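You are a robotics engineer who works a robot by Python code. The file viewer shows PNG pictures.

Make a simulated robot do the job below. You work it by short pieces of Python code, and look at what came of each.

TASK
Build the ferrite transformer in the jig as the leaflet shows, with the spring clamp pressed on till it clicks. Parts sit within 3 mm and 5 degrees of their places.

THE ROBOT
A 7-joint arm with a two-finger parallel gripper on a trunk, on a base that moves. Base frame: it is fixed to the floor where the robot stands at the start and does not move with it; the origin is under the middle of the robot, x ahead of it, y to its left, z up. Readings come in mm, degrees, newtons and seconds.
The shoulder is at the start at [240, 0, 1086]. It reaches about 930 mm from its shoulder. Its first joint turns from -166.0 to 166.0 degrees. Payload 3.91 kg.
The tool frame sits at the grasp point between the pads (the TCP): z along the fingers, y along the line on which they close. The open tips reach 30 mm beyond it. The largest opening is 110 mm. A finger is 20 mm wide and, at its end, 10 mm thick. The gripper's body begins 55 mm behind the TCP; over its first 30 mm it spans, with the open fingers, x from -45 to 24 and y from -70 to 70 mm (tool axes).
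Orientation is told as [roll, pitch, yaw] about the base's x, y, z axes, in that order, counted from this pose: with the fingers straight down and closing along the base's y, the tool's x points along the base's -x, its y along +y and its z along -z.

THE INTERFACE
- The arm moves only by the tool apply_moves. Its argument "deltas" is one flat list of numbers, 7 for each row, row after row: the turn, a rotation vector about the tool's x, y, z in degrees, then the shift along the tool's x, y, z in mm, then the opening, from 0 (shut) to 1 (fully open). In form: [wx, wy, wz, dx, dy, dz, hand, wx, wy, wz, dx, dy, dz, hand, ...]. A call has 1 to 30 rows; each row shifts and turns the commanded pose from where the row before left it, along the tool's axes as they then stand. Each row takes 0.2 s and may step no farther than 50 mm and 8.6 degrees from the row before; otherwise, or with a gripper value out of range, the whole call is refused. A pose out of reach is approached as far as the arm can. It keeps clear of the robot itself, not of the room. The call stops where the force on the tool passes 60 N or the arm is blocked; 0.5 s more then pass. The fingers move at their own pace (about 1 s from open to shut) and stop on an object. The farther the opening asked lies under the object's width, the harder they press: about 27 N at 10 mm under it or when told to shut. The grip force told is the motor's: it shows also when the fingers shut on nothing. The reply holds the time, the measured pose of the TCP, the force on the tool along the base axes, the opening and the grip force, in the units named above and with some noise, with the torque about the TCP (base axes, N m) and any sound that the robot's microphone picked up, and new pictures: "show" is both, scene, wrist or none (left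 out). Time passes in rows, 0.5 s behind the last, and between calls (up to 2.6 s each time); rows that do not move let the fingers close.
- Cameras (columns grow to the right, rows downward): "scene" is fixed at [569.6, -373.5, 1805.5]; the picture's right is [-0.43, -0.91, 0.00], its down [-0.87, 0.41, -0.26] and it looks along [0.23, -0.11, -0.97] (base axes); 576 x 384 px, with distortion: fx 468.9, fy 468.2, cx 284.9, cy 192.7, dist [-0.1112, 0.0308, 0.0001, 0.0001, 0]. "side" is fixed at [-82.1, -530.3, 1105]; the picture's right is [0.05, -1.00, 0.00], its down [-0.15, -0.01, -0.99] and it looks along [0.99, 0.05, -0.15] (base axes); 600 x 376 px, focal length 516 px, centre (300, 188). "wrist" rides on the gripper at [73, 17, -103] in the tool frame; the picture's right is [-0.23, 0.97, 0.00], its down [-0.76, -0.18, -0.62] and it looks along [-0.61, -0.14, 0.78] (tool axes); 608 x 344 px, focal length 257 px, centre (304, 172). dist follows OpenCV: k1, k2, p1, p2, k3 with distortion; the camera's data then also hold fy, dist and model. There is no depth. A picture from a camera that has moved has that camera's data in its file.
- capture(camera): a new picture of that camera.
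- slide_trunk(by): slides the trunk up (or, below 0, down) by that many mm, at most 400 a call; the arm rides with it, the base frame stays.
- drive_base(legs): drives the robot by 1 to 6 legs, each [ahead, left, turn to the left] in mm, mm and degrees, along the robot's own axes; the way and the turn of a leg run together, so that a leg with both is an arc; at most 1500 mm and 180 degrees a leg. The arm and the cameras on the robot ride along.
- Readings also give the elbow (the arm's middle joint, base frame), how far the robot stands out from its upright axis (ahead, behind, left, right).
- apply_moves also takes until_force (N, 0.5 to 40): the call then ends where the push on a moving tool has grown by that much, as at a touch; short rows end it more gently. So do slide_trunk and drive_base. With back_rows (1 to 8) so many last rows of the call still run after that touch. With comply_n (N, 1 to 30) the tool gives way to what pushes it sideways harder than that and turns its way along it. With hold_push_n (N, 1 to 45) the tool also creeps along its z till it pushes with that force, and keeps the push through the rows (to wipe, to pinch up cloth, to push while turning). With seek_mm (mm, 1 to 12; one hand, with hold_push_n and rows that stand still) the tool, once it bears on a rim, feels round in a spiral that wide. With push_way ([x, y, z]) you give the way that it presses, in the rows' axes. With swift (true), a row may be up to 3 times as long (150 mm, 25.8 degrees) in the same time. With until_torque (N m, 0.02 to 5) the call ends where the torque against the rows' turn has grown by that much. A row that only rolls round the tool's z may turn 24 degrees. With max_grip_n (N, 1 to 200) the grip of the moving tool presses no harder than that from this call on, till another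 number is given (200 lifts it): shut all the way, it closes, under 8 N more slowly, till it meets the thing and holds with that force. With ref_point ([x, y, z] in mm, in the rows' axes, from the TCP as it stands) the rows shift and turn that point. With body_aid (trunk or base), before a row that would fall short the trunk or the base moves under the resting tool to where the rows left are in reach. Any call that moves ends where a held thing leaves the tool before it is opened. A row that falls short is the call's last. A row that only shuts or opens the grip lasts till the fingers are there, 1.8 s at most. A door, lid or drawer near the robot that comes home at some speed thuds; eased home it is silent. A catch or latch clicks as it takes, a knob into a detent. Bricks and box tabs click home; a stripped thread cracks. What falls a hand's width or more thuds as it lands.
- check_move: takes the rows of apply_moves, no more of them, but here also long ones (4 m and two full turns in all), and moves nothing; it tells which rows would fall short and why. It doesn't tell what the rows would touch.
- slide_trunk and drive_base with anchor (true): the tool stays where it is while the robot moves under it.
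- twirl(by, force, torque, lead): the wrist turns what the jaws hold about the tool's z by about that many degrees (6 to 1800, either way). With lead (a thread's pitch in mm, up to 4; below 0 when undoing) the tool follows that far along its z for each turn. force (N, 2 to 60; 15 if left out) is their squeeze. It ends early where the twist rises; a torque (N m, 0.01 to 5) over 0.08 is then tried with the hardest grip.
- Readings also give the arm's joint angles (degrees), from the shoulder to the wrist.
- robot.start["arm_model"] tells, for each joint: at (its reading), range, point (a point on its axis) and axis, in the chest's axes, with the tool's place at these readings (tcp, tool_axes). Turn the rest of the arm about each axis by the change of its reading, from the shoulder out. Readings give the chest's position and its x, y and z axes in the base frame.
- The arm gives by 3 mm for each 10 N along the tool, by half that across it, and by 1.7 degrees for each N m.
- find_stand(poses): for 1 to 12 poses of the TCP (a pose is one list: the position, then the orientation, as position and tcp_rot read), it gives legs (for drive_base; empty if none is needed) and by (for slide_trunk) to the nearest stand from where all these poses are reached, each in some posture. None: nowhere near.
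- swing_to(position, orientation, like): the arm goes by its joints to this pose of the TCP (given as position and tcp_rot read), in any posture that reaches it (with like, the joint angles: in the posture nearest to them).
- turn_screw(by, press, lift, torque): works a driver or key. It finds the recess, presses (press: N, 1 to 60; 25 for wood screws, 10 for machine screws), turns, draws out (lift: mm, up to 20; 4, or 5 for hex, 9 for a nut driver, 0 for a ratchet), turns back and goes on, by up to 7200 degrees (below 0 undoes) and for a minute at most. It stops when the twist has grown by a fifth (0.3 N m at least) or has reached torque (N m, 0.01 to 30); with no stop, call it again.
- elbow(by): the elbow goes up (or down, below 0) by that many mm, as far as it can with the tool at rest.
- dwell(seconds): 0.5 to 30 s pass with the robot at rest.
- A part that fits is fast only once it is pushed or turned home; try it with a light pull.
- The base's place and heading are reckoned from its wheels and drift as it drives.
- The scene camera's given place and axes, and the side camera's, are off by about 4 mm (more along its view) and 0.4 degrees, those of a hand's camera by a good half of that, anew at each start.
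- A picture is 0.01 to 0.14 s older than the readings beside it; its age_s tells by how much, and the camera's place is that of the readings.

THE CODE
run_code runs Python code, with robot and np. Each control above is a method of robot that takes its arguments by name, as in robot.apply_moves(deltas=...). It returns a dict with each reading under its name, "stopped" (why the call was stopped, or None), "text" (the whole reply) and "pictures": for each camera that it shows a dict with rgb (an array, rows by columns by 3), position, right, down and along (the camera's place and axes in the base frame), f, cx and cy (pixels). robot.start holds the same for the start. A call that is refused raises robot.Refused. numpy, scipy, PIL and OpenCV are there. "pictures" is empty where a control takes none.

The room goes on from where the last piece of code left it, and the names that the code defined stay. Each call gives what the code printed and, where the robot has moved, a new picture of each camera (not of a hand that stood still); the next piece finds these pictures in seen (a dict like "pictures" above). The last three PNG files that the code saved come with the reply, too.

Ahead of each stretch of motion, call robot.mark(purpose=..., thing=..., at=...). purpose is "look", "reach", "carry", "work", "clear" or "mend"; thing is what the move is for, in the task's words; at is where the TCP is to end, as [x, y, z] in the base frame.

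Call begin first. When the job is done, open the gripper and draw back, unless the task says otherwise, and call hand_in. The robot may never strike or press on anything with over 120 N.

Request:
begin()

```text
The code runs in /workdir/runs/start0.
time_s: 0.0
position: [367.5, -396.5, 1083.3]
tcp_rot: [0.0, 0.0, -0.1]
wrist_force: [0.1, -0.9, 0.0]
torque: [0.05, 0.02, 0.01]
gripper_width: 110.1
finger_force: 0.0
joint angles: [7.9, 121.8, 78.6, 111.7, 56.5, 87.8, 57.8]
elbow: [533.5, -78.0, 1281.1]
trunk travel left (down, up): [-601.0, 81.0]
robot x, y, heading: [0.5, 4.6, 0.2]
stands out: [614.0, 340.0, 340.0, 467.0]
chest position: [139.9, -1.0, 1085.9]
chest axes: [[1.0, 0.0, 0.0], [0.0, 1.0, 0.0], [0.0, 0.0, 1.0]]
at 0 s; pictures: scene, wrist, side
```

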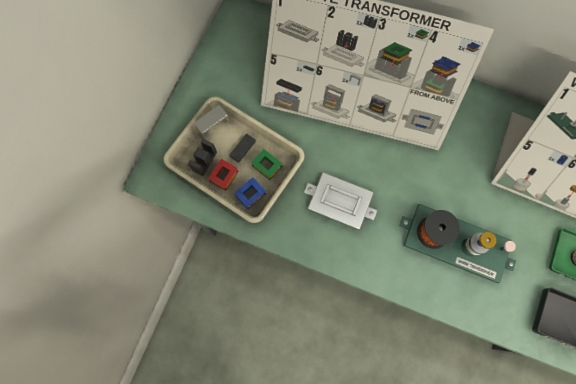

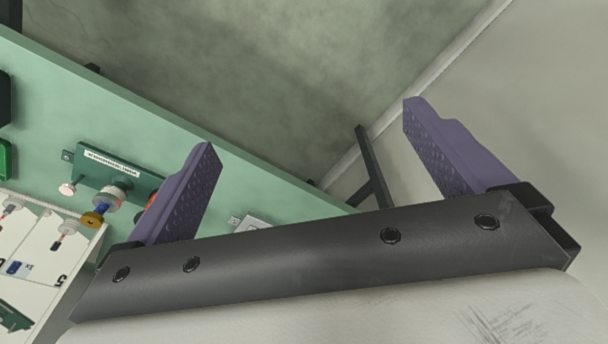

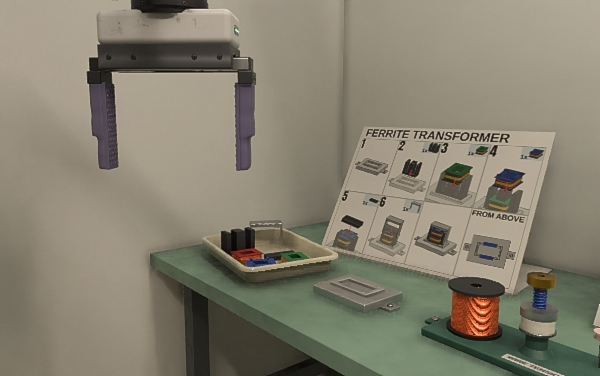

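```python
from PIL import Image
import cv2
print(robot.start.keys())
print(robot.start['text'])
print(robot.start['arm_model'])
P=robot.start['pictures']
for k,v in P.items():
    print(k,{a:b for a,b in v.items() if a!='rgb'})
def crop(img,box,s,name):
    im=Image.fromarray(img).crop(box)
    im=im.resize((int(im.width*s),int(im.height*s)),Image.LANCZOS)
    im.save(name)
crop(P['scene']['rgb'],(255,0,500,155),5,'a.png')
crop(P['side']['rgb'],(315,115,570,300),5,'b.png')
crop(P['scene']['rgb'],(155,85,390,240),5,'c.png')
```

```text
dict_keys(['stopped', 'text', 'time_s', 'position', 'tcp_rot', 'wrist_force', 'torque', 'gripper_width', 'finger_force', 'joint angles', 'elbow', 'trunk travel left (down, up)', 'robot x, y, heading', 'stands out', 'chest position', 'chest axes', 'pictures', 'arm_model'])
time_s: 0.0
position: [367.5, -396.5, 1083.3]
tcp_rot: [0.0, 0.0, -0.1]
wrist_force: [0.1, -0.9, 0.0]
torque: [0.05, 0.02, 0.01]
gripper_width: 110.1
finger_force: 0.0
joint angles: [7.9, 121.8, 78.6, 111.7, 56.5, 87.8, 57.8]
elbow: [533.5, -78.0, 1281.1]
trunk travel left (down, up): [-601.0, 81.0]
robot x, y, heading: [0.5, 4.6, 0.2]
stands out: [614.0, 340.0, 340.0, 467.0]
chest position: [139.9, -1.0, 1085.9]
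chest axes: [[1.0, 0.0, 0.0], [0.0, 1.0, 0.0], [0.0, 0.0, 1.0]]
{'at': [7.93, 121.82, 78.62, 111.67, 56.47, 87.77, 57.82], 'range': [[-164.0, 164.0], [-66.0, 124.0], [-147.0, 147.0], [2.0, 147.0], [-164.0, 164.0], [-115.0, 115.0], [-172.0, 172.0]], 'point': [[100.0, 0.0, 100.0], [100.0, 0.0, 0.0], [190.9, -12.7, 56.9], [394.6, -75.9, 195.7], [357.7, -189.7, 210.7], [227.4, -396.7, 201.2], [227.4, -396.7, 131.2]], 'axis': [[0.0, 0.0, -1.0], [-0.1379, -0.9904, 0.0], [0.8416, -0.1172, 0.5273], [0.4848, -0.2668, -0.833], [-0.5322, -0.8457, -0.0389], [0.8464, -0.5326, -0.0001], [-0.0001, -0.0001, -1.0]], 'slides': [False, False, False, False, False, False, False], 'tcp': [227.4, -396.7, -3.8], 'tool_axes': [[-1.0, 0.0001, 0.0001], [0.0001, 1.0, -0.0001], [-0.0001, -0.0001, -1.0]]}
scene {'position': array([ 569.6, -373.5, 1805.5]), 'right': array([-0.4253, -0.9051,  0.    ]), 'down': array([-0.8744,  0.4109, -0.258 ]), 'along': array([ 0.2335, -0.1097, -0.9661]), 'f': 468.9, 'cx': 284.9, 'cy': 192.7, 'fy': 468.2, 'dist': array([-1.112e-01,  3.080e-02,  1.000e-04,  1.000e-04,  0.000e+00]), 'model': 'radial', 'age_s': 0.028}
wrist {'position': array([ 293.9, -381.4, 1184.5]), 'right': array([ 2.273e-01,  9.738e-01, -3.000e-04]), 'down': array([ 0.7608, -0.1774,  0.6243]), 'along': array([ 0.608 , -0.1421, -0.7811]), 'f': 257.0, 'cx': 304.0, 'cy': 172.0, 'age_s': 0.027}
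side {'position': array([ -82.1, -530.3, 1105. ]), 'right': array([ 0.0497, -0.9988,  0.    ]), 'down': array([-0.148 , -0.0074, -0.989 ]), 'along': array([ 0.9877,  0.0492, -0.1482]), 'f': 516.5, 'cx': 300.0, 'cy': 188.0, 'age_s': 0.022}
at 0 s; pictures: a.png, b.png, c.png
```

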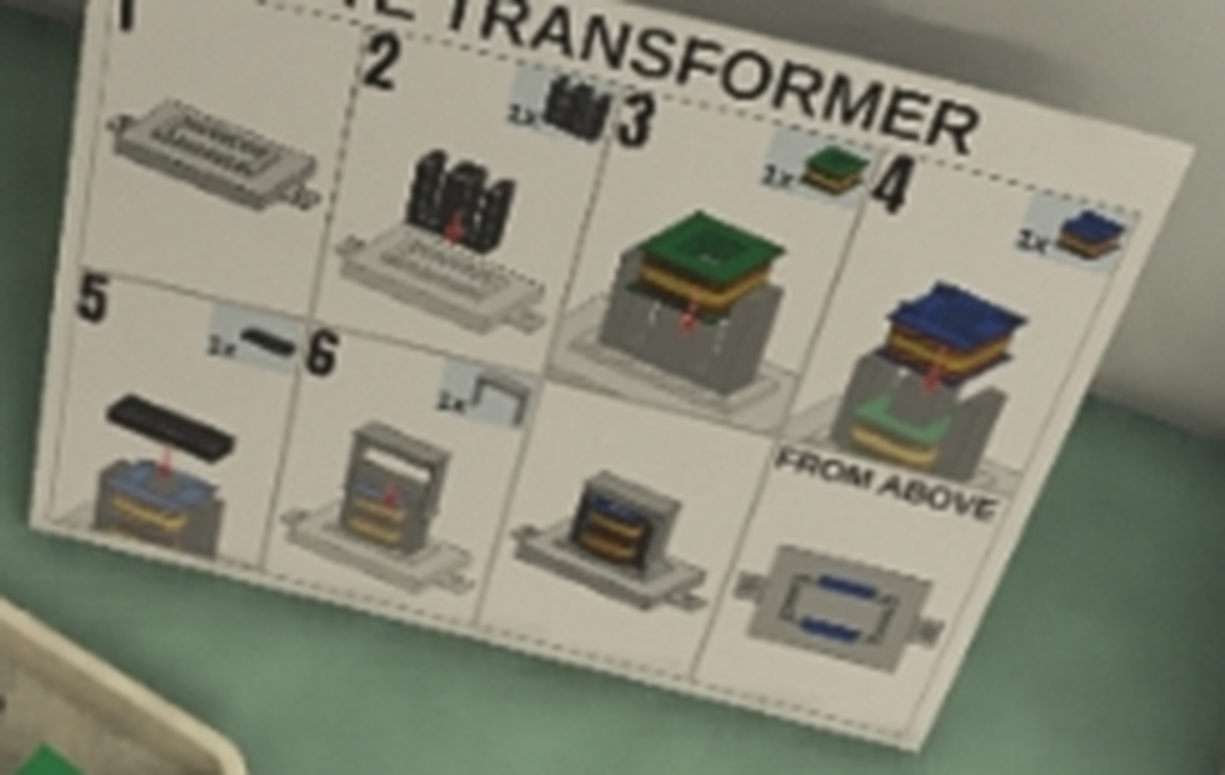

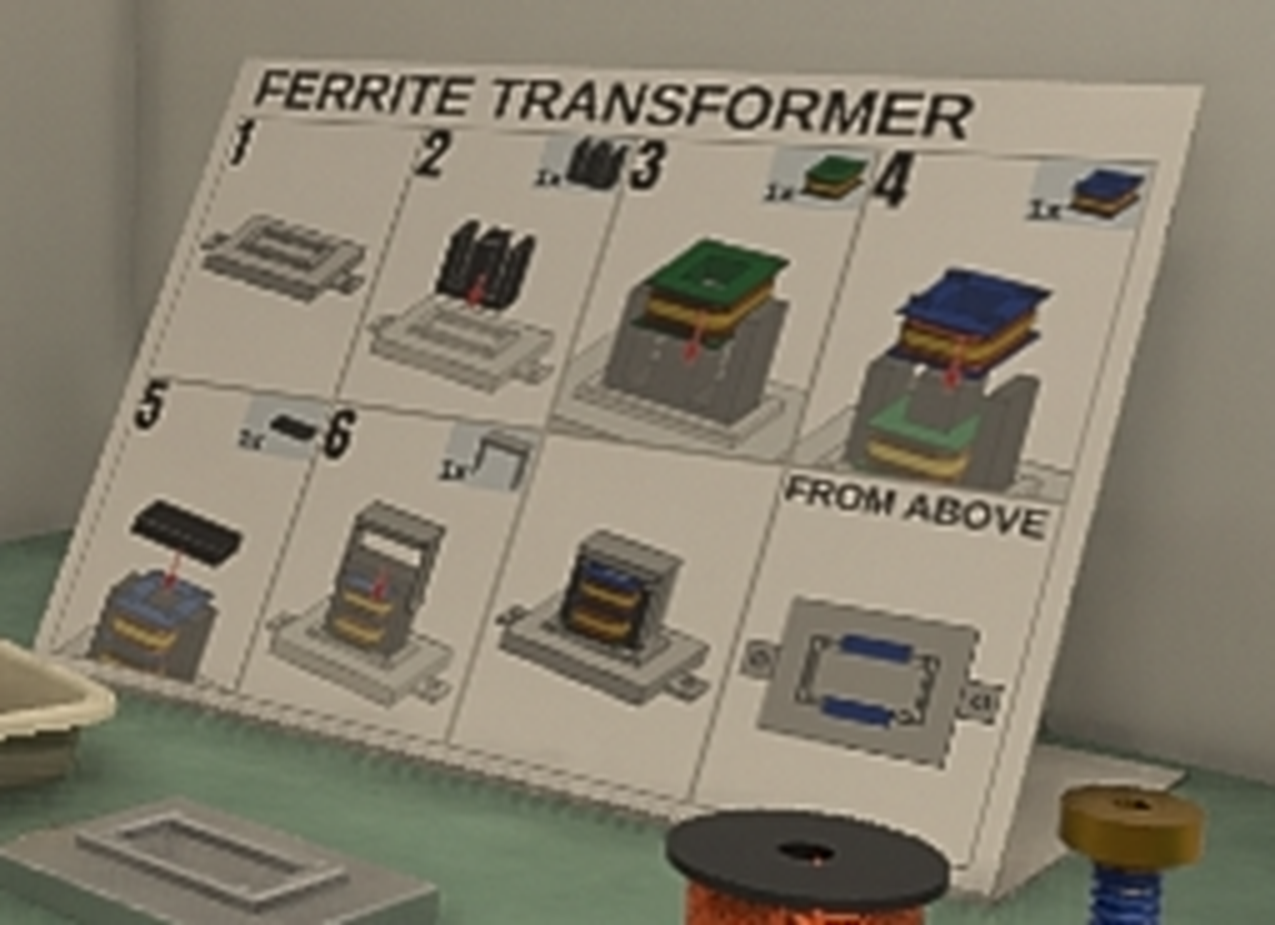

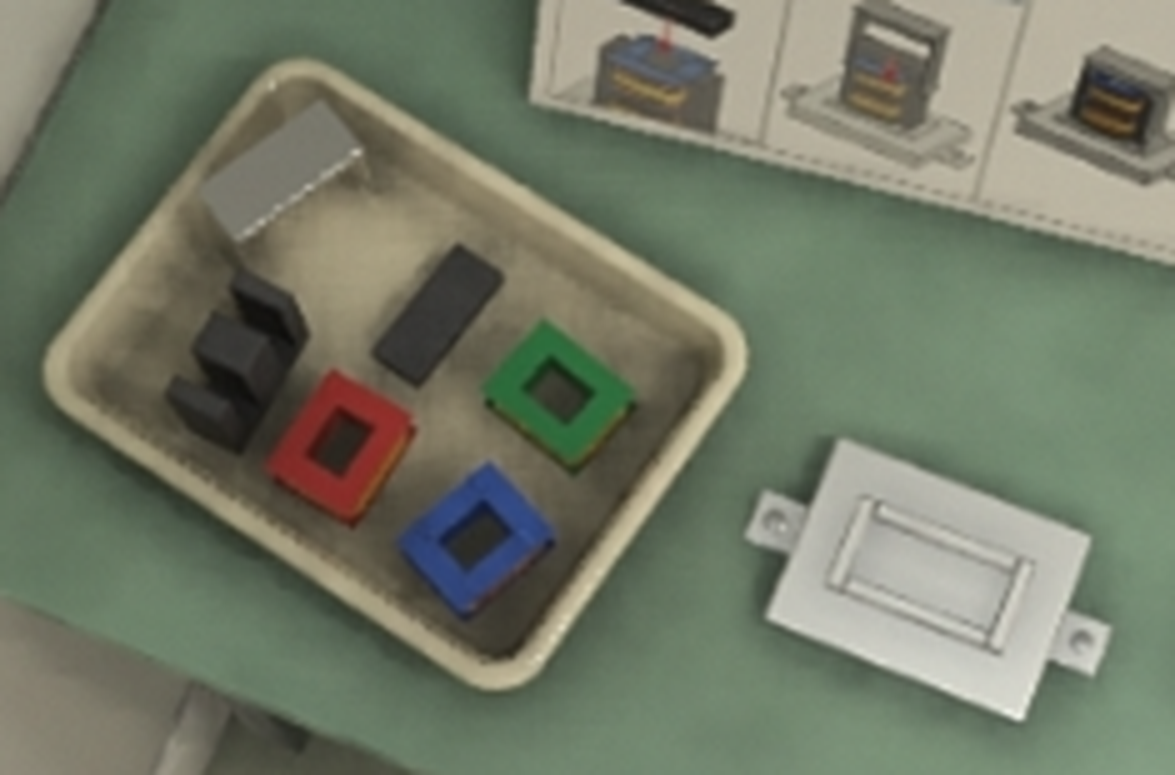

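```python
def avg(cam,n=10):
    ims=[];
    for i in range(n):
        r=robot.capture(camera=cam)
        p=r['pictures'][cam]
        ims.append(p['rgb'].astype(float))
    q=dict(p); q['rgbf']=np.mean(ims,0); q['rgb']=np.clip(q['rgbf']+.5,0,255).astype(np.uint8)
    return q
S0=avg('scene',12); D0=avg('side',12)
from PIL import ImageDraw
def zoom(img,box,s,name,pts=None,grid=10,gam=1.0,lines=None):
    if gam!=1.0: img=(255*(img/255.)**gam).astype(np.uint8)
    x0,y0,x1,y1=box
    im=Image.fromarray(img).crop(box).resize((int((x1-x0)*s),int((y1-y0)*s)),Image.BICUBIC)
    d=ImageDraw.Draw(im)
    T=lambda p:((p[0]-x0+.5)*s,(p[1]-y0+.5)*s)
    if grid:
        for x in range((x0//grid+1)*grid,x1,grid):
            X=T((x,0))[0]; d.line([(X,0),(X,8)],fill='yellow'); d.text((X+2,8),str(x),fill='yellow')
            for y in range((y0//grid+1)*grid,y1,grid):
                Y=T((0,y))[1]; d.point([(X,Y),(X+1,Y),(X,Y+1),(X+1,Y+1)],fill='yellow')
        for y in range((y0//grid+1)*grid,y1,grid):
            Y=T((0,y))[1]; d.line([(0,Y),(8,Y)],fill='yellow'); d.text((10,Y-5),str(y),fill='yellow')
    if pts is not None:
        for p in pts:
            X,Y=T(p); d.ellipse([X-2,Y-2,X+2,Y+2],outline='magenta')
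    if lines is not None:
        for a,b in lines:
            d.line([T(a),T(b)],fill='cyan',width=1)
    im.save(name)
zoom(D0['rgb'],(195,205,345,295),9,'a.png',gam=.7)
zoom(S0['rgb'],(160,90,310,230),8,'b.png',gam=.7)
zoom(D0['rgb'],(300,260,420,325),10,'c.png')
```

```text
at 0 s; pictures: a.png, b.png, c.png
```

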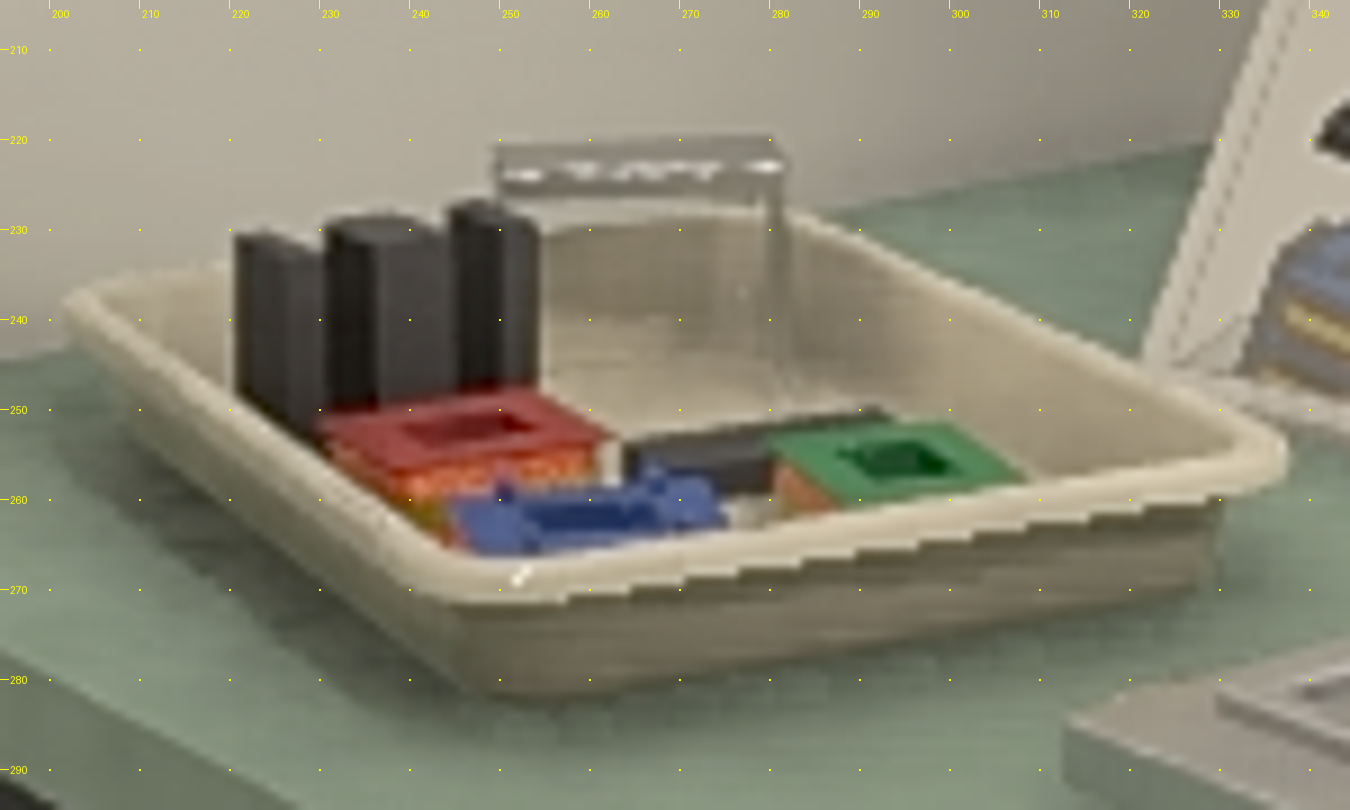

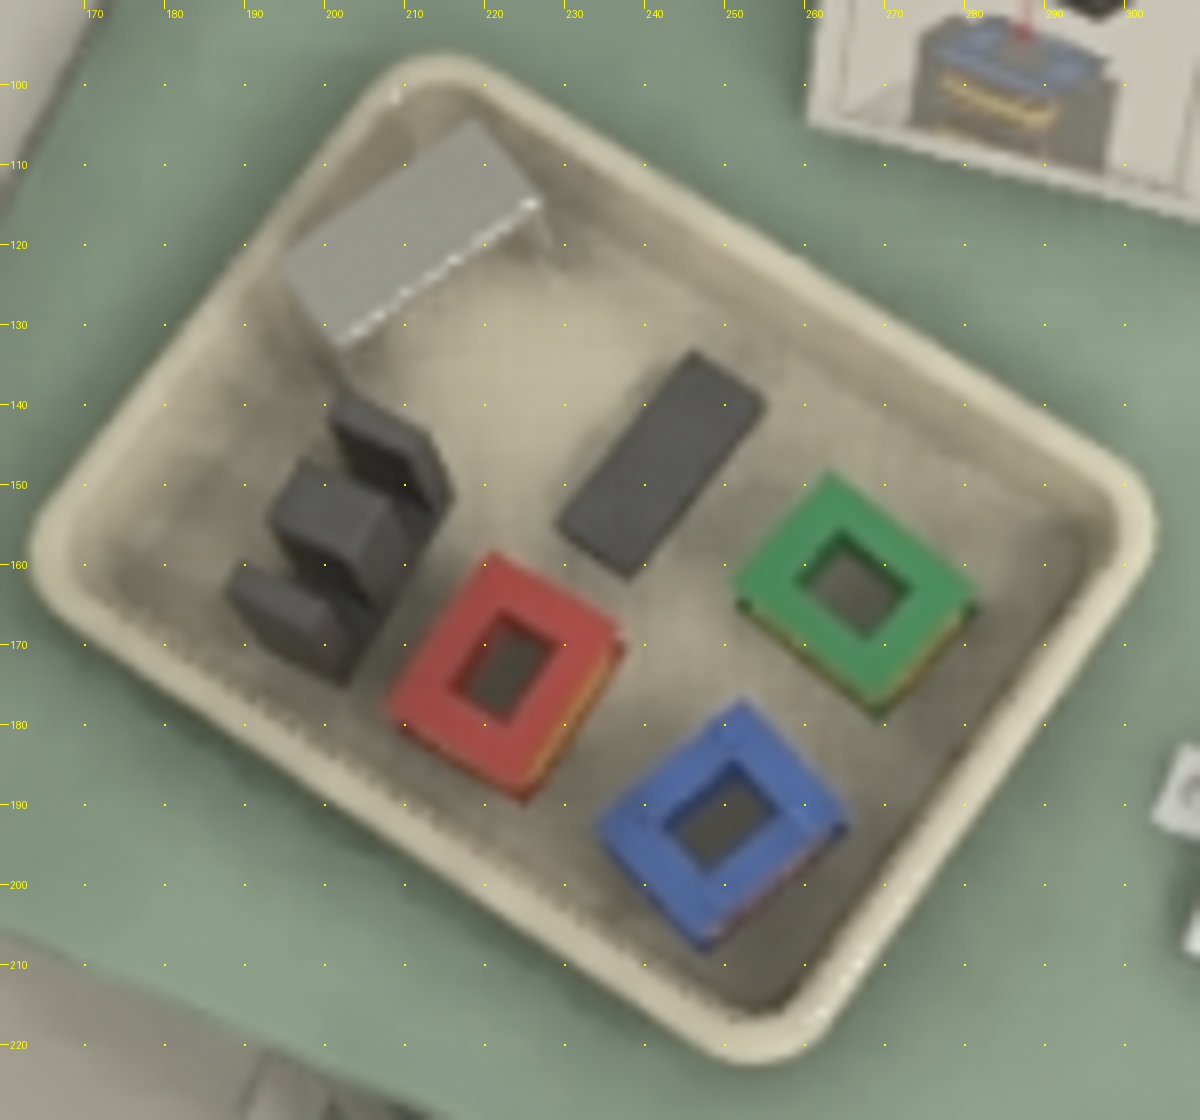

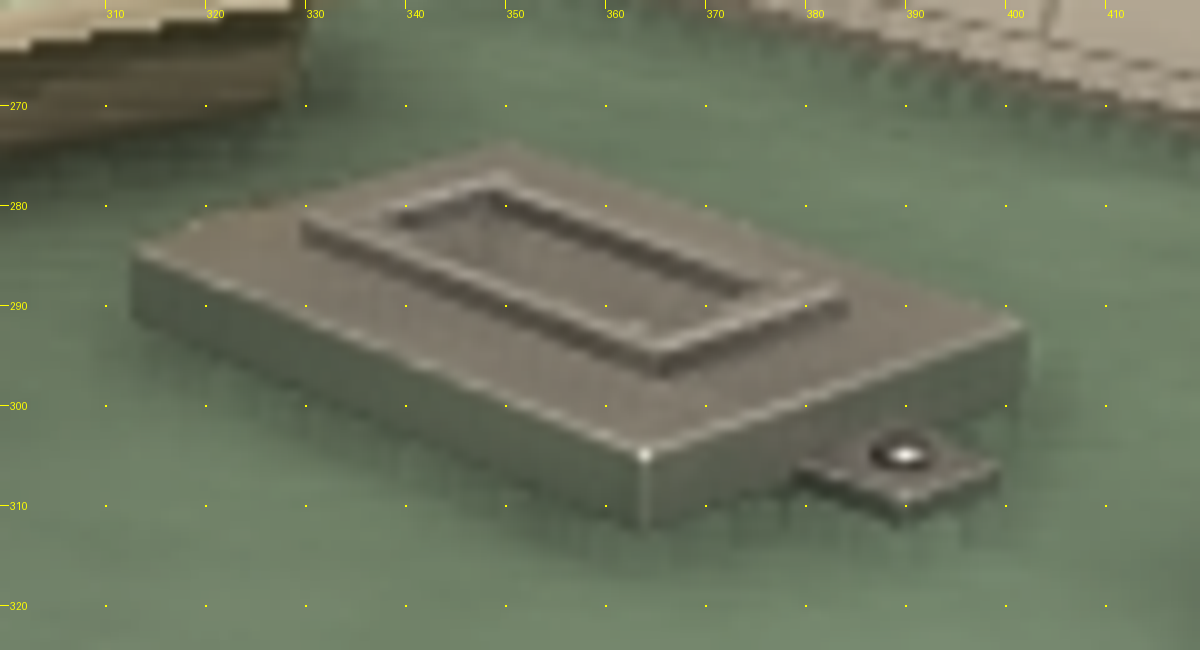

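```python
zoom(S0['rgb'],(298,165,385,235),13,'a.png')
zoom(D0['rgb'],(415,140,555,290),8,'b.png',grid=0)
zoom(D0['rgb'],(320,135,455,275),8,'c.png',grid=0)
```

```text
at 0 s; pictures: a.png, b.png, c.png
```

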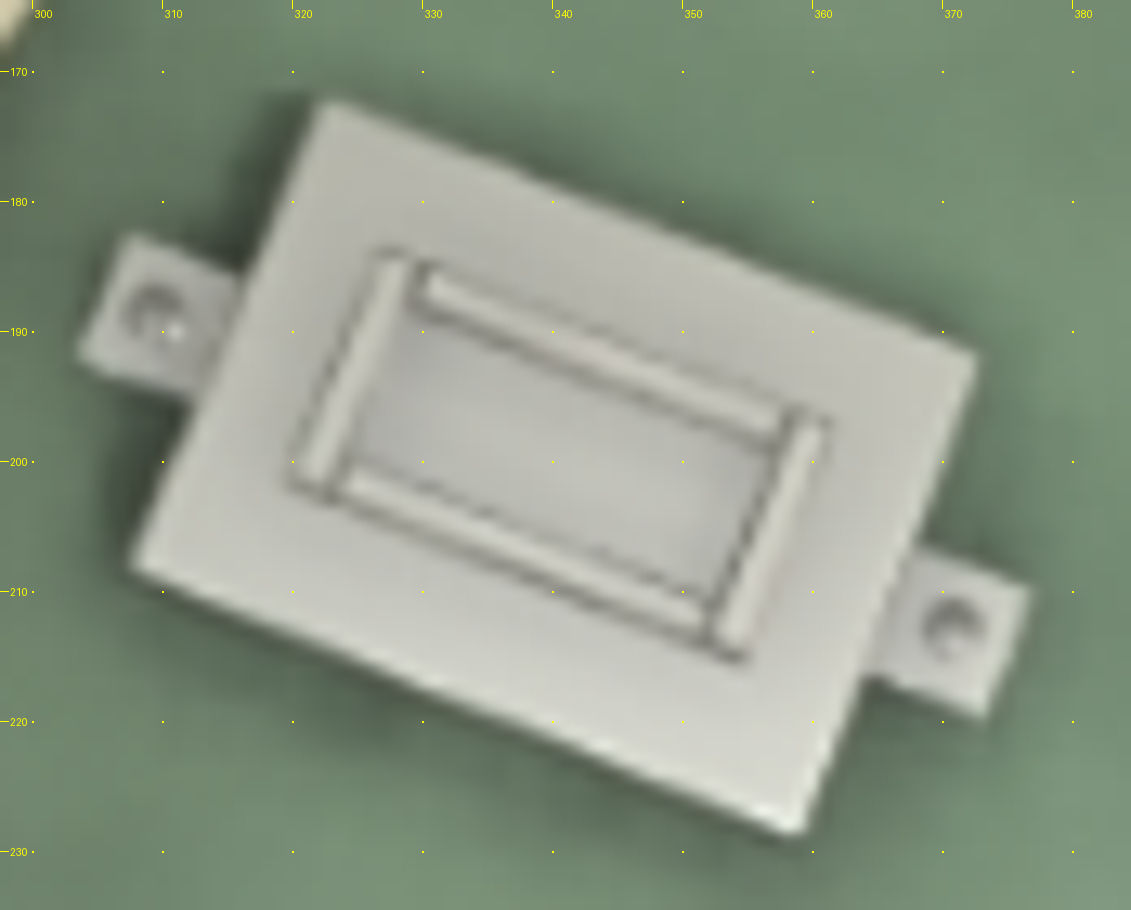

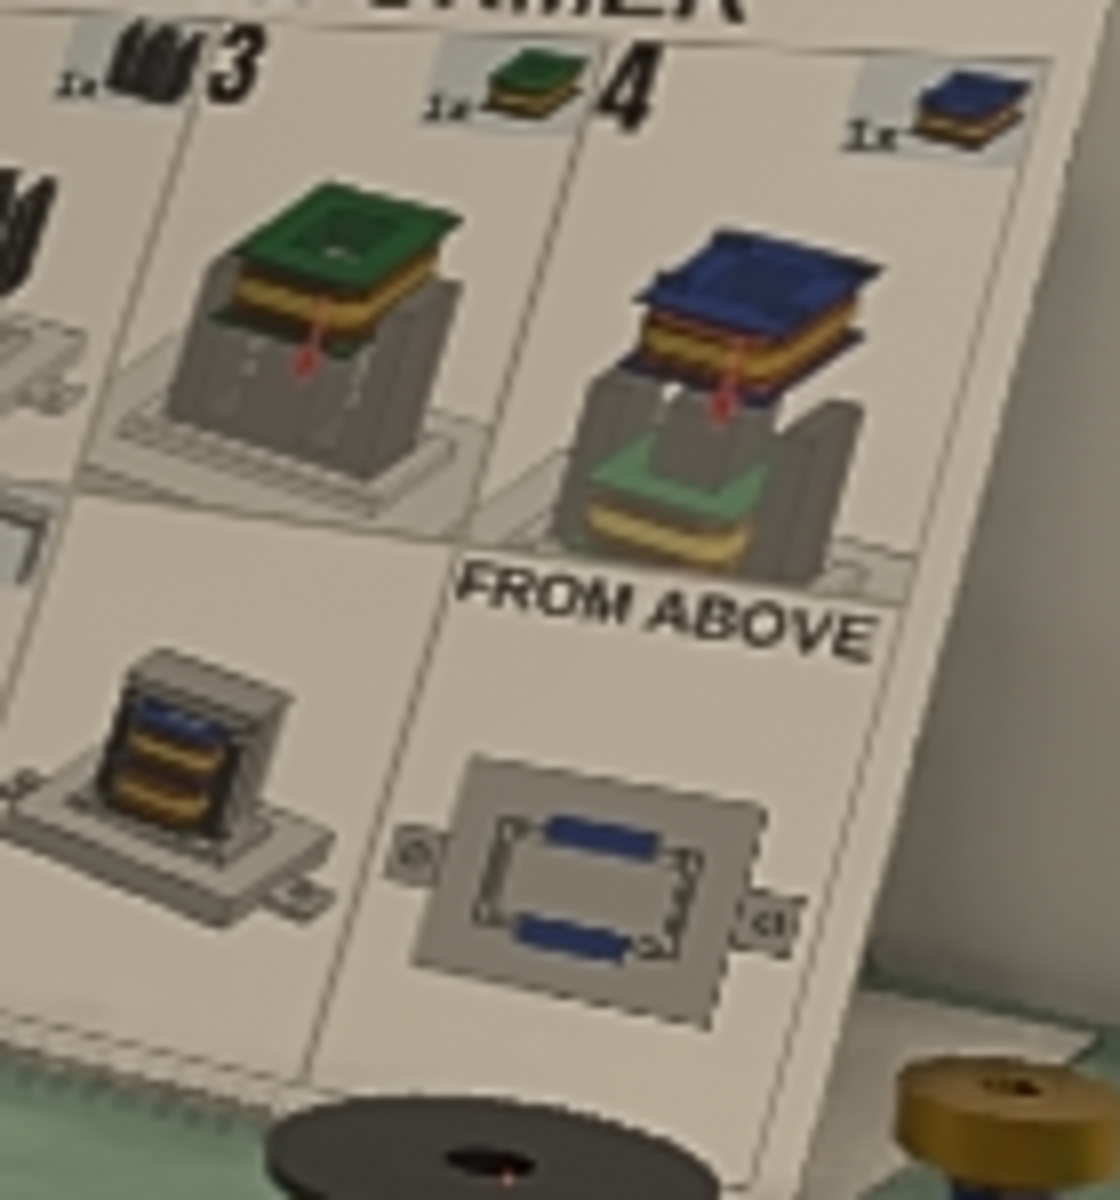

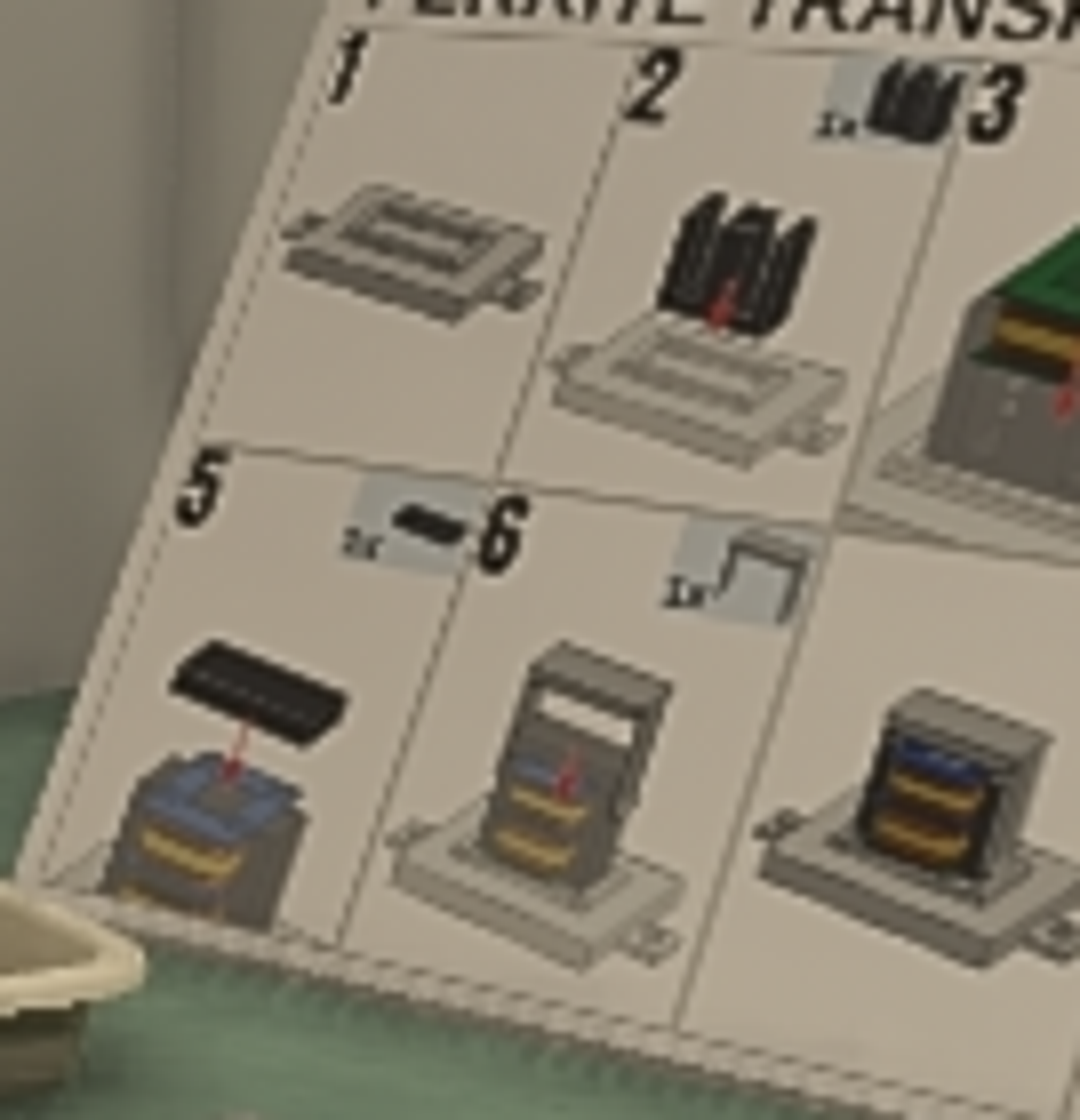

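```python
from scipy.spatial.transform import Rotation as Rot
from scipy.optimize import least_squares
np.set_printoptions(precision=2,suppress=True,linewidth=150)
def camR(c):
    R=np.array([c['right'],c['down'],c['along']],float)
    u,s,vt=np.linalg.svd(R); return u@vt
def off(c): return 0.0 if 'dist' in c else 0.5
def proj(c,X):
    X=np.atleast_2d(X).astype(float); q=(X-c['position'])@camR(c).T
    x=q[:,0]/q[:,2]; y=q[:,1]/q[:,2]
    if 'dist' in c:
        k1,k2,p1,p2,k3=c['dist']; r=x*x+y*y; g=1+k1*r+k2*r*r+k3*r**3
        x,y=x*g+2*p1*x*y+p2*(r+2*x*x), y*g+p1*(r+2*y*y)+2*p2*x*y
    return np.c_[c['f']*x+c['cx'],c.get('fy',c['f'])*y+c['cy']]-off(c)
def ray(c,p):
    p=np.array(p,float)+off(c)
    if 'dist' in c:
        K=np.array([[c['f'],0,c['cx']],[0,c['fy'],c['cy']],[0,0,1]])
        x,y=cv2.undistortPoints(p.reshape(1,1,2),K,np.array(c['dist'])).ravel()
    else: x,y=(p[0]-c['cx'])/c['f'],(p[1]-c['cy'])/c['f']
    d=camR(c).T@np.array([x,y,1]); return d/np.linalg.norm(d)
def onz(c,p,z):
    d=ray(c,p); return c['position']+d*(z-c['position'][2])/d[2]
def tri(*obs):
    A=np.zeros((3,3));b=np.zeros(3)
    for c,p in obs:
        d=ray(c,p);M=np.eye(3)-np.outer(d,d);A+=M;b+=M@c['position']
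    X=np.linalg.solve(A,b)
    return X,np.concatenate([proj(c,X)[0]-p for c,p in obs])
pairs={'jig near right':((359.2,229),(363.9,304.9)),'jig near left':((307.3,208.3),(312.6,284.4)),'jig far right':((372.8,191.7),(402.3,291.8)),'jig far left':((322.2,171.9),(350,273.5)),
'screw':((370.8,212.8),(389.8,304.3)),
'clamp a':((202.3,133),(250,224.2)),'clamp b':((227.2,114.8),(282,222.8)),
'green far left':((263,148),(299.5,251.2)),'green nl':((250.8,162.3),(279,253)),
'red fl':((221,158.3),(253,247.5)),'red fr':((237,168),(263,253)),'red nl':((207.3,177.5),(229,251)),
'bar fl':((246,133),(291,249.7)),'E':((203,138),(248,226.7))}
for k,(a,b) in pairs.items(): print(k,*tri((S0,a),(D0,b)))
```

```text
jig near right [ 667.87 -593.29  814.35] [-1.2   0.62  1.89 -0.37]
jig near left [ 756.52 -512.9   814.24] [-0.88  0.52  1.3  -0.21]
jig far right [ 729.15 -659.37  813.99] [-1.04  0.47  1.51 -0.34]
jig far left [ 816.94 -578.72  814.91] [-0.92  0.49  1.26 -0.25]
screw [ 689.7  -634.71  807.61] [-1.09  0.51  1.66 -0.36]
clamp a [ 994.04 -373.11  863.53] [-0.98  0.66  1.19 -0.12]
clamp b [1010.41 -439.64  863.7 ] [-0.67  0.42  0.79 -0.11]
green far left [ 919.87 -482.43  826.13] [-0.78  0.48  1.   -0.15]
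green nl [ 900.2  -443.6   827.44] [-0.99  0.63  1.3  -0.17]
red fl [ 936.52 -387.47  827.97] [-1.09  0.74  1.42 -0.15]
red fr [ 901.42 -411.35  826.54] [-0.79  0.53  1.05 -0.12]
red nl [ 908.6  -343.11  827.65] [-1.01  0.73  1.37 -0.11]
bar fl [ 973.45 -462.83  814.36] [-1.14  0.71  1.43 -0.21]
E [ 984.06 -370.15  860.28] [-0.95  0.64  1.16 -0.11]
at 0 s; pictures: none, as the robot has not moved
```

```python
def ortho(c,z,xr,yr,s,name=None,gam=.8,grid=20):
    # up = +x, right = -y
    xs=np.arange(xr[1],xr[0],-1/s); ys=np.arange(yr[1],yr[0],-1/s)
    X,Y=np.meshgrid(xs,ys,indexing='ij')
    p=proj(c,np.c_[X.ravel(),Y.ravel(),np.full(X.size,z)]).reshape(*X.shape,2).astype(np.float32)
    im=cv2.remap(c['rgb'],p[...,0],p[...,1],cv2.INTER_CUBIC)
    im=(255*(im/255.)**gam).astype(np.uint8)
    I=Image.fromarray(im); d=ImageDraw.Draw(I)
    for x in range(int(np.ceil(xr[0]/grid))*grid,int(xr[1])+1,grid):
        d.text((2,(xr[1]-x)*s-5),str(x),fill='yellow')
        for y in range(int(np.ceil(yr[0]/grid))*grid,int(yr[1])+1,grid):
            u,v=(yr[1]-y)*s,(xr[1]-x)*s; d.ellipse([u-1,v-1,u+1,v+1],fill='yellow'); d.text((u-10,2),str(y),fill='yellow')
    if name: I.save(name)
    return I
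ortho(S0,814,(560,1120),(-860,-240),1.8,'a.png',grid=50)
def rect(c,pts,z):
    Q=np.array([onz(c,p,z) for p in pts]); ce=Q.mean(0)
    e=[Q[(i+1)%4]-Q[i] for i in range(4)]
    a=(e[0]-e[2])/2;b=(e[1]-e[3])/2
    return ce,[round(float(np.linalg.norm(v)),1) for v in e],round(np.degrees(np.arctan2(a[1],a[0])),1),round(np.degrees(np.arctan2(b[1],b[0])),1)
print('jig',rect(S0,[(359.2,229),(307.3,208.3),(322.2,171.9),(372.8,191.7)],814))
print('pocket',rect(S0,[(352.5,211.3),(324.5,200),(329.2,188),(357,199)],817))
print('green',rect(S0,[(263,148),(250.8,162.3),(268.5,177),(281,162.5)],827))
print('greenhole',rect(S0,[(264.7,155.5),(258.7,162),(267.8,169.3),(273.5,163)],827))
print('blue',rect(S0,[(252.3,176.5),(233.5,192.5),(246.5,207),(265.5,191)],827))
print('red',rect(S0,[(221,158.3),(207.3,177.5),(223.5,187.7),(237,168)],827))
print('bar',rect(S0,[(246,133),(228.7,155),(238,161.5),(255.3,139.7)],814))
print('clamp',rect(S0,[(218.7,104),(194,122.5),(202.3,133),(227.2,114.8)],863.5))
print('E',rect(S0,[(203,138),(187.3,163.3),(198,169),(213.3,143.7)],860))
```

```text
jig (array([ 742.81, -588.68,  814.  ]), [120.3, 89.6, 119.5, 89.7], np.float64(42.4), np.float64(-47.3))
pocket (array([ 742.8 , -589.29,  817.  ]), [65.3, 29.2, 65.1, 29.6], np.float64(42.2), np.float64(-46.9))
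green (array([ 886.52, -476.01,  827.  ]), [42.7, 51.9, 43.0, 52.5], np.float64(116.1), np.float64(-155.7))
greenhole (array([ 886.07, -476.68,  827.  ]), [20.0, 26.3, 19.1, 26.2], np.float64(114.3), np.float64(-156.0))
blue (array([ 840.76, -416.21,  827.  ]), [54.0, 43.3, 53.8, 43.9], np.float64(106.6), np.float64(-163.4))
red (array([ 905.36, -379.57,  827.  ]), [52.7, 43.1, 53.0, 42.6], np.float64(122.4), np.float64(-147.5))
bar (array([ 946.36, -443.9 ,  814.  ]), [65.0, 26.3, 64.3, 27.0], np.float64(119.2), np.float64(-151.8))
clamp (array([1018.36, -405.02,  863.5 ]), [68.4, 31.5, 67.7, 32.7], np.float64(104.4), np.float64(-167.5))
E (array([ 954.25, -354.07,  860.  ]), [65.5, 26.9, 64.8, 26.6], np.float64(126.8), np.float64(-144.4))
at 0 s; pictures: a.png
```

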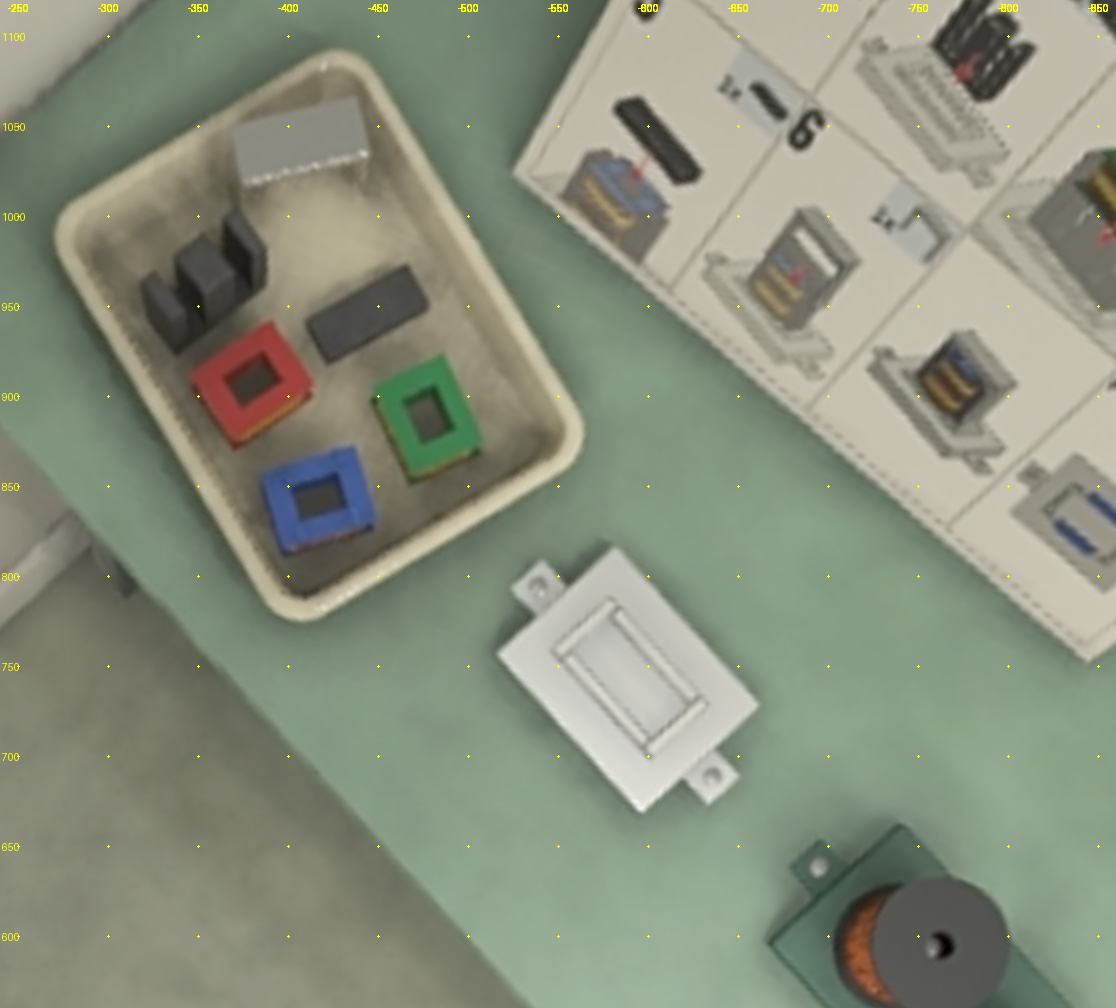

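```python
u=np.array([np.cos(np.radians(42.4)),np.sin(np.radians(42.4)),0]); n=np.array([u[1],-u[0],0])
for nm,p,z in [('skirt1',(198,232),0),('skirt2',(131,383),0),('tcorner',(124,188),802),('edge',(560,373),802),('foot',(213,234),0),('foot2',(497,349),0),('leafL',(261,105),802),('leafR',(438,149),802)]:
    X=onz(S0,p,z); print(nm,X,round(X@u),round(X@n))
W0=P['wrist']
for nm,p,z in [('skirt1',(513,0),0),('skirt2',(325,190),0),('foot',(358,126),0)]:
    X=onz(W0,p,z); print(nm,X,round(X@u),round(X@n))
print('leaf top right',tri((S0,(493,29)),(D0,(555,132))))
print('rim',tri((S0,(254,219.5)),(D0,(248,268))),tri((S0,(301.5,155)),(D0,(334,254))))
poses=[[954,-354,865,0,0,-54],[743,-589,875,0,0,42.4],[886,-476,840,0,0,114],[841,-416,840,0,0,16.6],[946,-444,837,0,0,29],[743,-589,900,0,0,-47.6],[1018,-405,880,0,0,14],[743,-589,980,0,0,-47.6]]
print(robot.find_stand(poses=poses))
AM=robot.start['arm_model']
def fk(q,allp=False):
    R=np.eye(3);t=np.zeros(3);pts=[]
    for i in range(7):
        a=np.array(AM['axis'][i]);p=np.array(AM['point'][i])
        pts.append(R@p+t)
        Ri=Rot.from_rotvec(a/np.linalg.norm(a)*np.radians(q[i]-AM['at'][i])).as_matrix()
        t=R@(p-Ri@p)+t;R=R@Ri
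    T=R@np.array(AM['tcp'])+t; A=R@np.array(AM['tool_axes']).T
    return (T,A,pts) if allp else (T,A)
R0=np.diag([-1.,1,-1])
def Rof(rpy): return Rot.from_euler('xyz',rpy,degrees=True).as_matrix()@R0
lo,hi=np.array(AM['range']).T
def ik(pos,rpy,q0,base):
    Rb=Rot.from_euler('z',base[2],degrees=True).as_matrix()
    ch=np.array([base[0],base[1],base[3]])+Rb@np.array([140,0,0])
    p=Rb.T@(np.array(pos)-ch);A=Rb.T@Rof(rpy)
    def f(q):
        T,B=fk(q); return np.r_[T-p,300*Rot.from_matrix(B@A.T).as_rotvec(),0.02*(q-q0)]
    r=least_squares(f,np.clip(q0,lo+.1,hi-.1),bounds=(lo,hi)); return r.x,np.linalg.norm(r.fun[:6])
for base in [(280,-120,0,1086),(300,-120,-15,1086),(330,-100,-30,1086)]:
    print(base,np.array(base[:2])@u[:2],np.array(base[:2])@n[:2]); 
    for p in poses+[[954,-354,865,0,0,126]]:
        q,e=ik(p[:3],p[3:],np.array(AM['at']),base); print('  ',p,q.round(),round(e,1))
```

```text
skirt1 [1006.33 -202.72    0.  ] 606 828
skirt2 [588.32 245.92   0.  ] 600 215
tcorner [ 976.09 -164.38  802.  ] 610 780
edge [ 209.35 -844.53  802.  ] -415 765
foot [ 974.07 -253.15    0.  ] 549 844
foot2 [  111.51 -1043.29     0.  ] -621 846
leafL [1028.66 -527.35  802.  ] 404 1083
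leafR [ 756.65 -850.72  802.  ] -15 1138
skirt1 [576.26 380.01   0.  ] 682 108
skirt2 [1390.71 -499.52    0.  ] 690 1307
foot [ 986.56 -254.15    0.  ] 557 853
leaf top right (array([ 870.  , -942.79, 1066.83]), array([-0.74,  0.21,  0.76, -0.36]))
rim (array([ 778.89, -398.81,  833.88]), array([-0.36,  0.25,  0.54, -0.05])) (array([ 865.42, -550.47,  836.86]), array([-0.88,  0.49,  1.14, -0.21]))
{'stopped': None, 'text': 'legs: [[300.0, -75.0, 0.0]]\nby: 0.0', 'legs': [[300.0, -75.0, 0.0]], 'by': 0.0, 'pictures': {}}
(280, -120, 0, 1086) 125.85120886520068 277.4193093985486
   [954, -354, 865, 0, 0, -54] [-23. 102. 102. 105.  81.  76. 154.] 0.0
   [743, -589, 875, 0, 0, 42.4] [ 17. 106. 105.  99.  76.  73.  25.] 0.0
   [886, -476, 840, 0, 0, 114] [ -1. 110. 114. 101.  73.  64. -26.] 0.0
   [841, -416, 840, 0, 0, 16.6] [-12. 105. 107. 117.  83.  69.  63.] 0.0
   [946, -444, 837, 0, 0, 29] [ -8. 102. 108.  95.  79.  72.  67.] 0.0
   [743, -589, 900, 0, 0, -47.6] [ 16. 103.  98.  99.  78.  80. 115.] 0.0
   [1018, -405, 880, 0, 0, 14] [-12. 102. 104.  86.  77.  78.  95.] 0.0
   [743, -589, 980, 0, 0, -47.6] [ 15. 107.  91.  97.  73.  87. 116.] 0.0
   [954, -354, 865, 0, 0, 126] [-17. 117. 116. 105.  67.  60. -21.] 0.0
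(300, -120, -15, 1086) 140.62031567771834 290.9053571502231
   [954, -354, 865, 0, 0, -54] [-47. 104. 102. 113.  81.  73. 156.] 0.0
   [743, -589, 875, 0, 0, 42.4] [ -6. 111. 105. 113.  76.  69.  21.] 0.0
   [886, -476, 840, 0, 0, 114] [-23. 117. 118. 112.  71.  56. -26.] 0.0
   [841, -416, 840, 0, 0, 16.6] [-36. 109. 108. 126.  84.  65.  63.] 0.0
   [946, -444, 837, 0, 0, 29] [-32. 106. 109. 105.  79.  68.  67.] 0.0
   [743, -589, 900, 0, 0, -47.6] [ -8. 105.  98. 112.  78.  77. 110.] 0.0
   [1018, -405, 880, 0, 0, 14] [-36. 105. 104.  96.  76.  75.  95.] 0.0
   [743, -589, 980, 0, 0, -47.6] [ -9. 108.  87. 110.  72.  86. 112.] 0.0
   [954, -354, 865, 0, 0, 126] [-39. 124. 120. 113.  64.  53. -17.] 0.0
(330, -100, -30, 1086) 176.2600236481693 296.3653219652171
   [954, -354, 865, 0, 0, -54] [-68. 106. 103. 117.  81.  72. 159.] 0.0
   [743, -589, 875, 0, 0, 42.4] [-25. 114. 106. 120.  75.  65.  20.] 0.0
   [886, -476, 840, 0, 0, 114] [-40. 124. 123. 117.  67.  49. -23.] 0.0
   [841, -416, 840, 0, 0, 16.6] [-57. 113. 109. 131.  84.  61.  65.] 0.0
   [946, -444, 837, 0, 0, 29] [-52. 109. 111. 111.  78.  64.  68.] 0.0
   [743, -589, 900, 0, 0, -47.6] [-28. 107.  97. 120.  78.  76. 109.] 0.0
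   [1018, -405, 880, 0, 0, 14] [-57. 107. 105. 101.  75.  73.  97.] 0.0
   [743, -589, 980, 0, 0, -47.6] [-30. 107.  85. 118.  72.  86. 110.] 0.0
   [954, -354, 865, 0, 0, 126] [-61. 124. 118. 117.  66.  53. -15.] 0.0
at 0 s; pictures: scene, wrist, side
```

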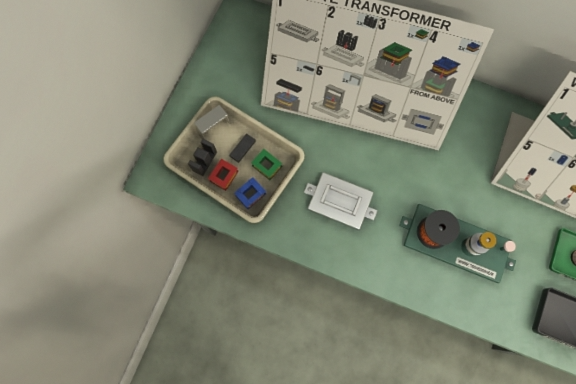

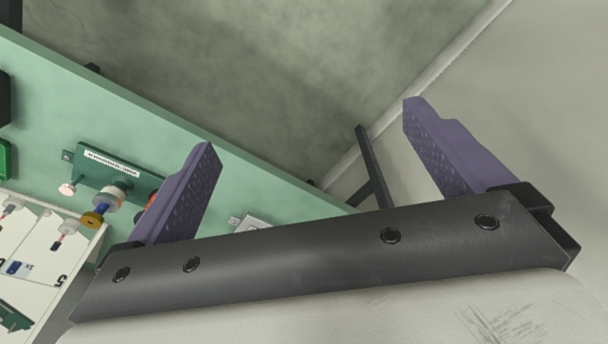

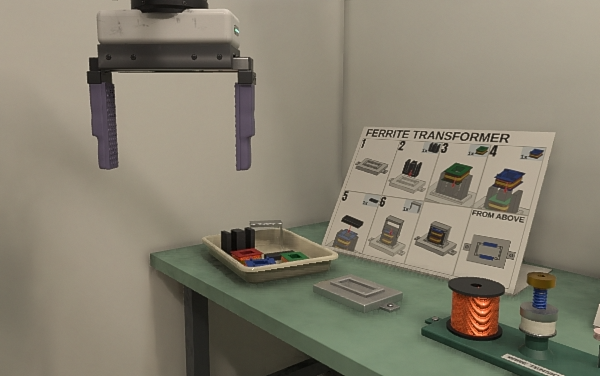

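```python
W0=avg('wrist',8)
robot.mark(purpose='reach',thing='E core in the tray (stand at the bench)',at=[657,-516,1083])
r=robot.drive_base(legs=[[290,-120,0]])
print(r['text'])
r=robot.capture(camera='wrist'); print(r.keys()); print(r['text']); print({k:v for k,v in r['pictures']['wrist'].items() if k!='rgb'})
```

```text
time_s: 2.5
position: [649.0, -519.1, 1082.2]
tcp_rot: [0.0, 0.0, 0.0]
wrist_force: [-0.3, -0.3, -0.3]
torque: [-0.03, -0.03, -0.01]
gripper_width: 110.1
finger_force: 0.0
joint angles: [7.9, 121.8, 78.6, 111.7, 56.5, 87.8, 57.8]
elbow: [816.8, -194.9, 1281.0]
trunk travel left (down, up): [-601.0, 81.0]
robot x, y, heading: [283.9, -122.4, 0.1]
stands out: [613.0, 340.0, 340.0, 467.0]
chest position: [421.2, -122.7, 1086.2]
chest axes: [[1.0, 0.0022, 0.0003], [-0.0022, 1.0, 0.0], [-0.0003, 0.0, 1.0]]
dict_keys(['stopped', 'text', 'taken', 'pictures'])
taken
{'position': array([ 575.8, -501.2, 1184.7]), 'right': array([ 0.23,  0.97, -0.  ]), 'down': array([ 0.76, -0.18,  0.62]), 'along': array([ 0.61, -0.14, -0.78]), 'f': 257.0, 'cx': 304.0, 'cy': 172.0, 'age_s': 0.039}
at 2 s; pictures: scene, wrist, side
```

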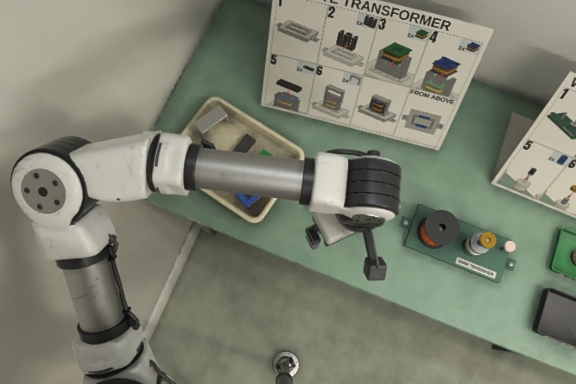

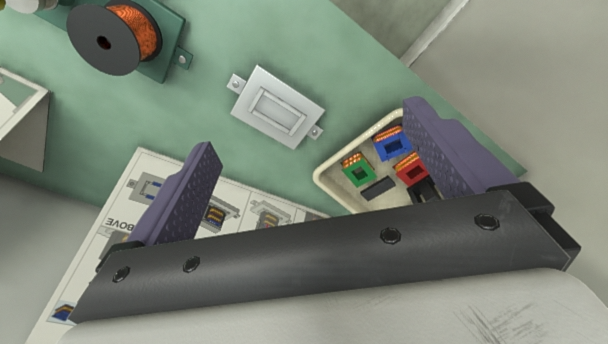

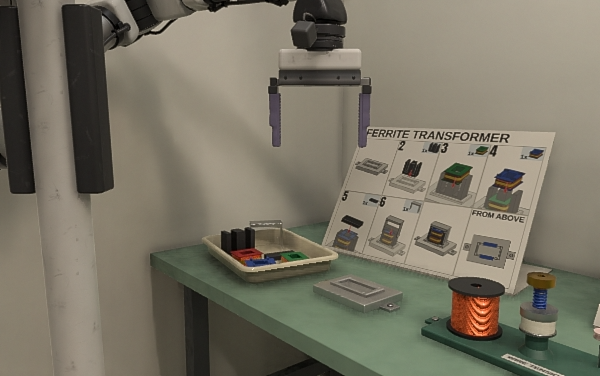

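```python
def avg(cam,n=10,verbose=False):
    ps=[robot.capture(camera=cam)['pictures'][cam] for i in range(n)]
    q=dict(ps[-1]); q['rgbf']=np.mean([p['rgb'].astype(float) for p in ps],0); q['rgb']=np.clip(q['rgbf']+.5,0,255).astype(np.uint8)
    for k in ['position','right','down','along']:
        a=np.array([p[k] for p in ps]); q[k]=a.mean(0)
        if verbose: print(k,list(a.mean(0).round(4)),list(a.std(0).round(4)))
    return q
W1=avg('wrist',16,True); D1=avg('side',8); S1=avg('scene',6)
zoom(W1['rgb'],(215,55,335,160),10,'a.png')
zoom(W1['rgb'],(305,95,455,220),8,'b.png')
zoom(D1['rgb'],(255,0,385,160),7,'c.png')
```

```text
position [np.float64(575.8), np.float64(-501.2), np.float64(1184.7)] [np.float64(0.0), np.float64(0.0), np.float64(0.0)]
right [np.float64(0.2256), np.float64(0.9742), np.float64(-0.0006)] [np.float64(0.0), np.float64(0.0), np.float64(0.0)]
down [np.float64(0.7622), np.float64(-0.1761), np.float64(0.6229)] [np.float64(0.0), np.float64(0.0), np.float64(0.0)]
along [np.float64(0.6068), np.float64(-0.141), np.float64(-0.7823)] [np.float64(0.0), np.float64(0.0), np.float64(0.0)]
at 2 s; pictures: a.png, b.png, c.png
```

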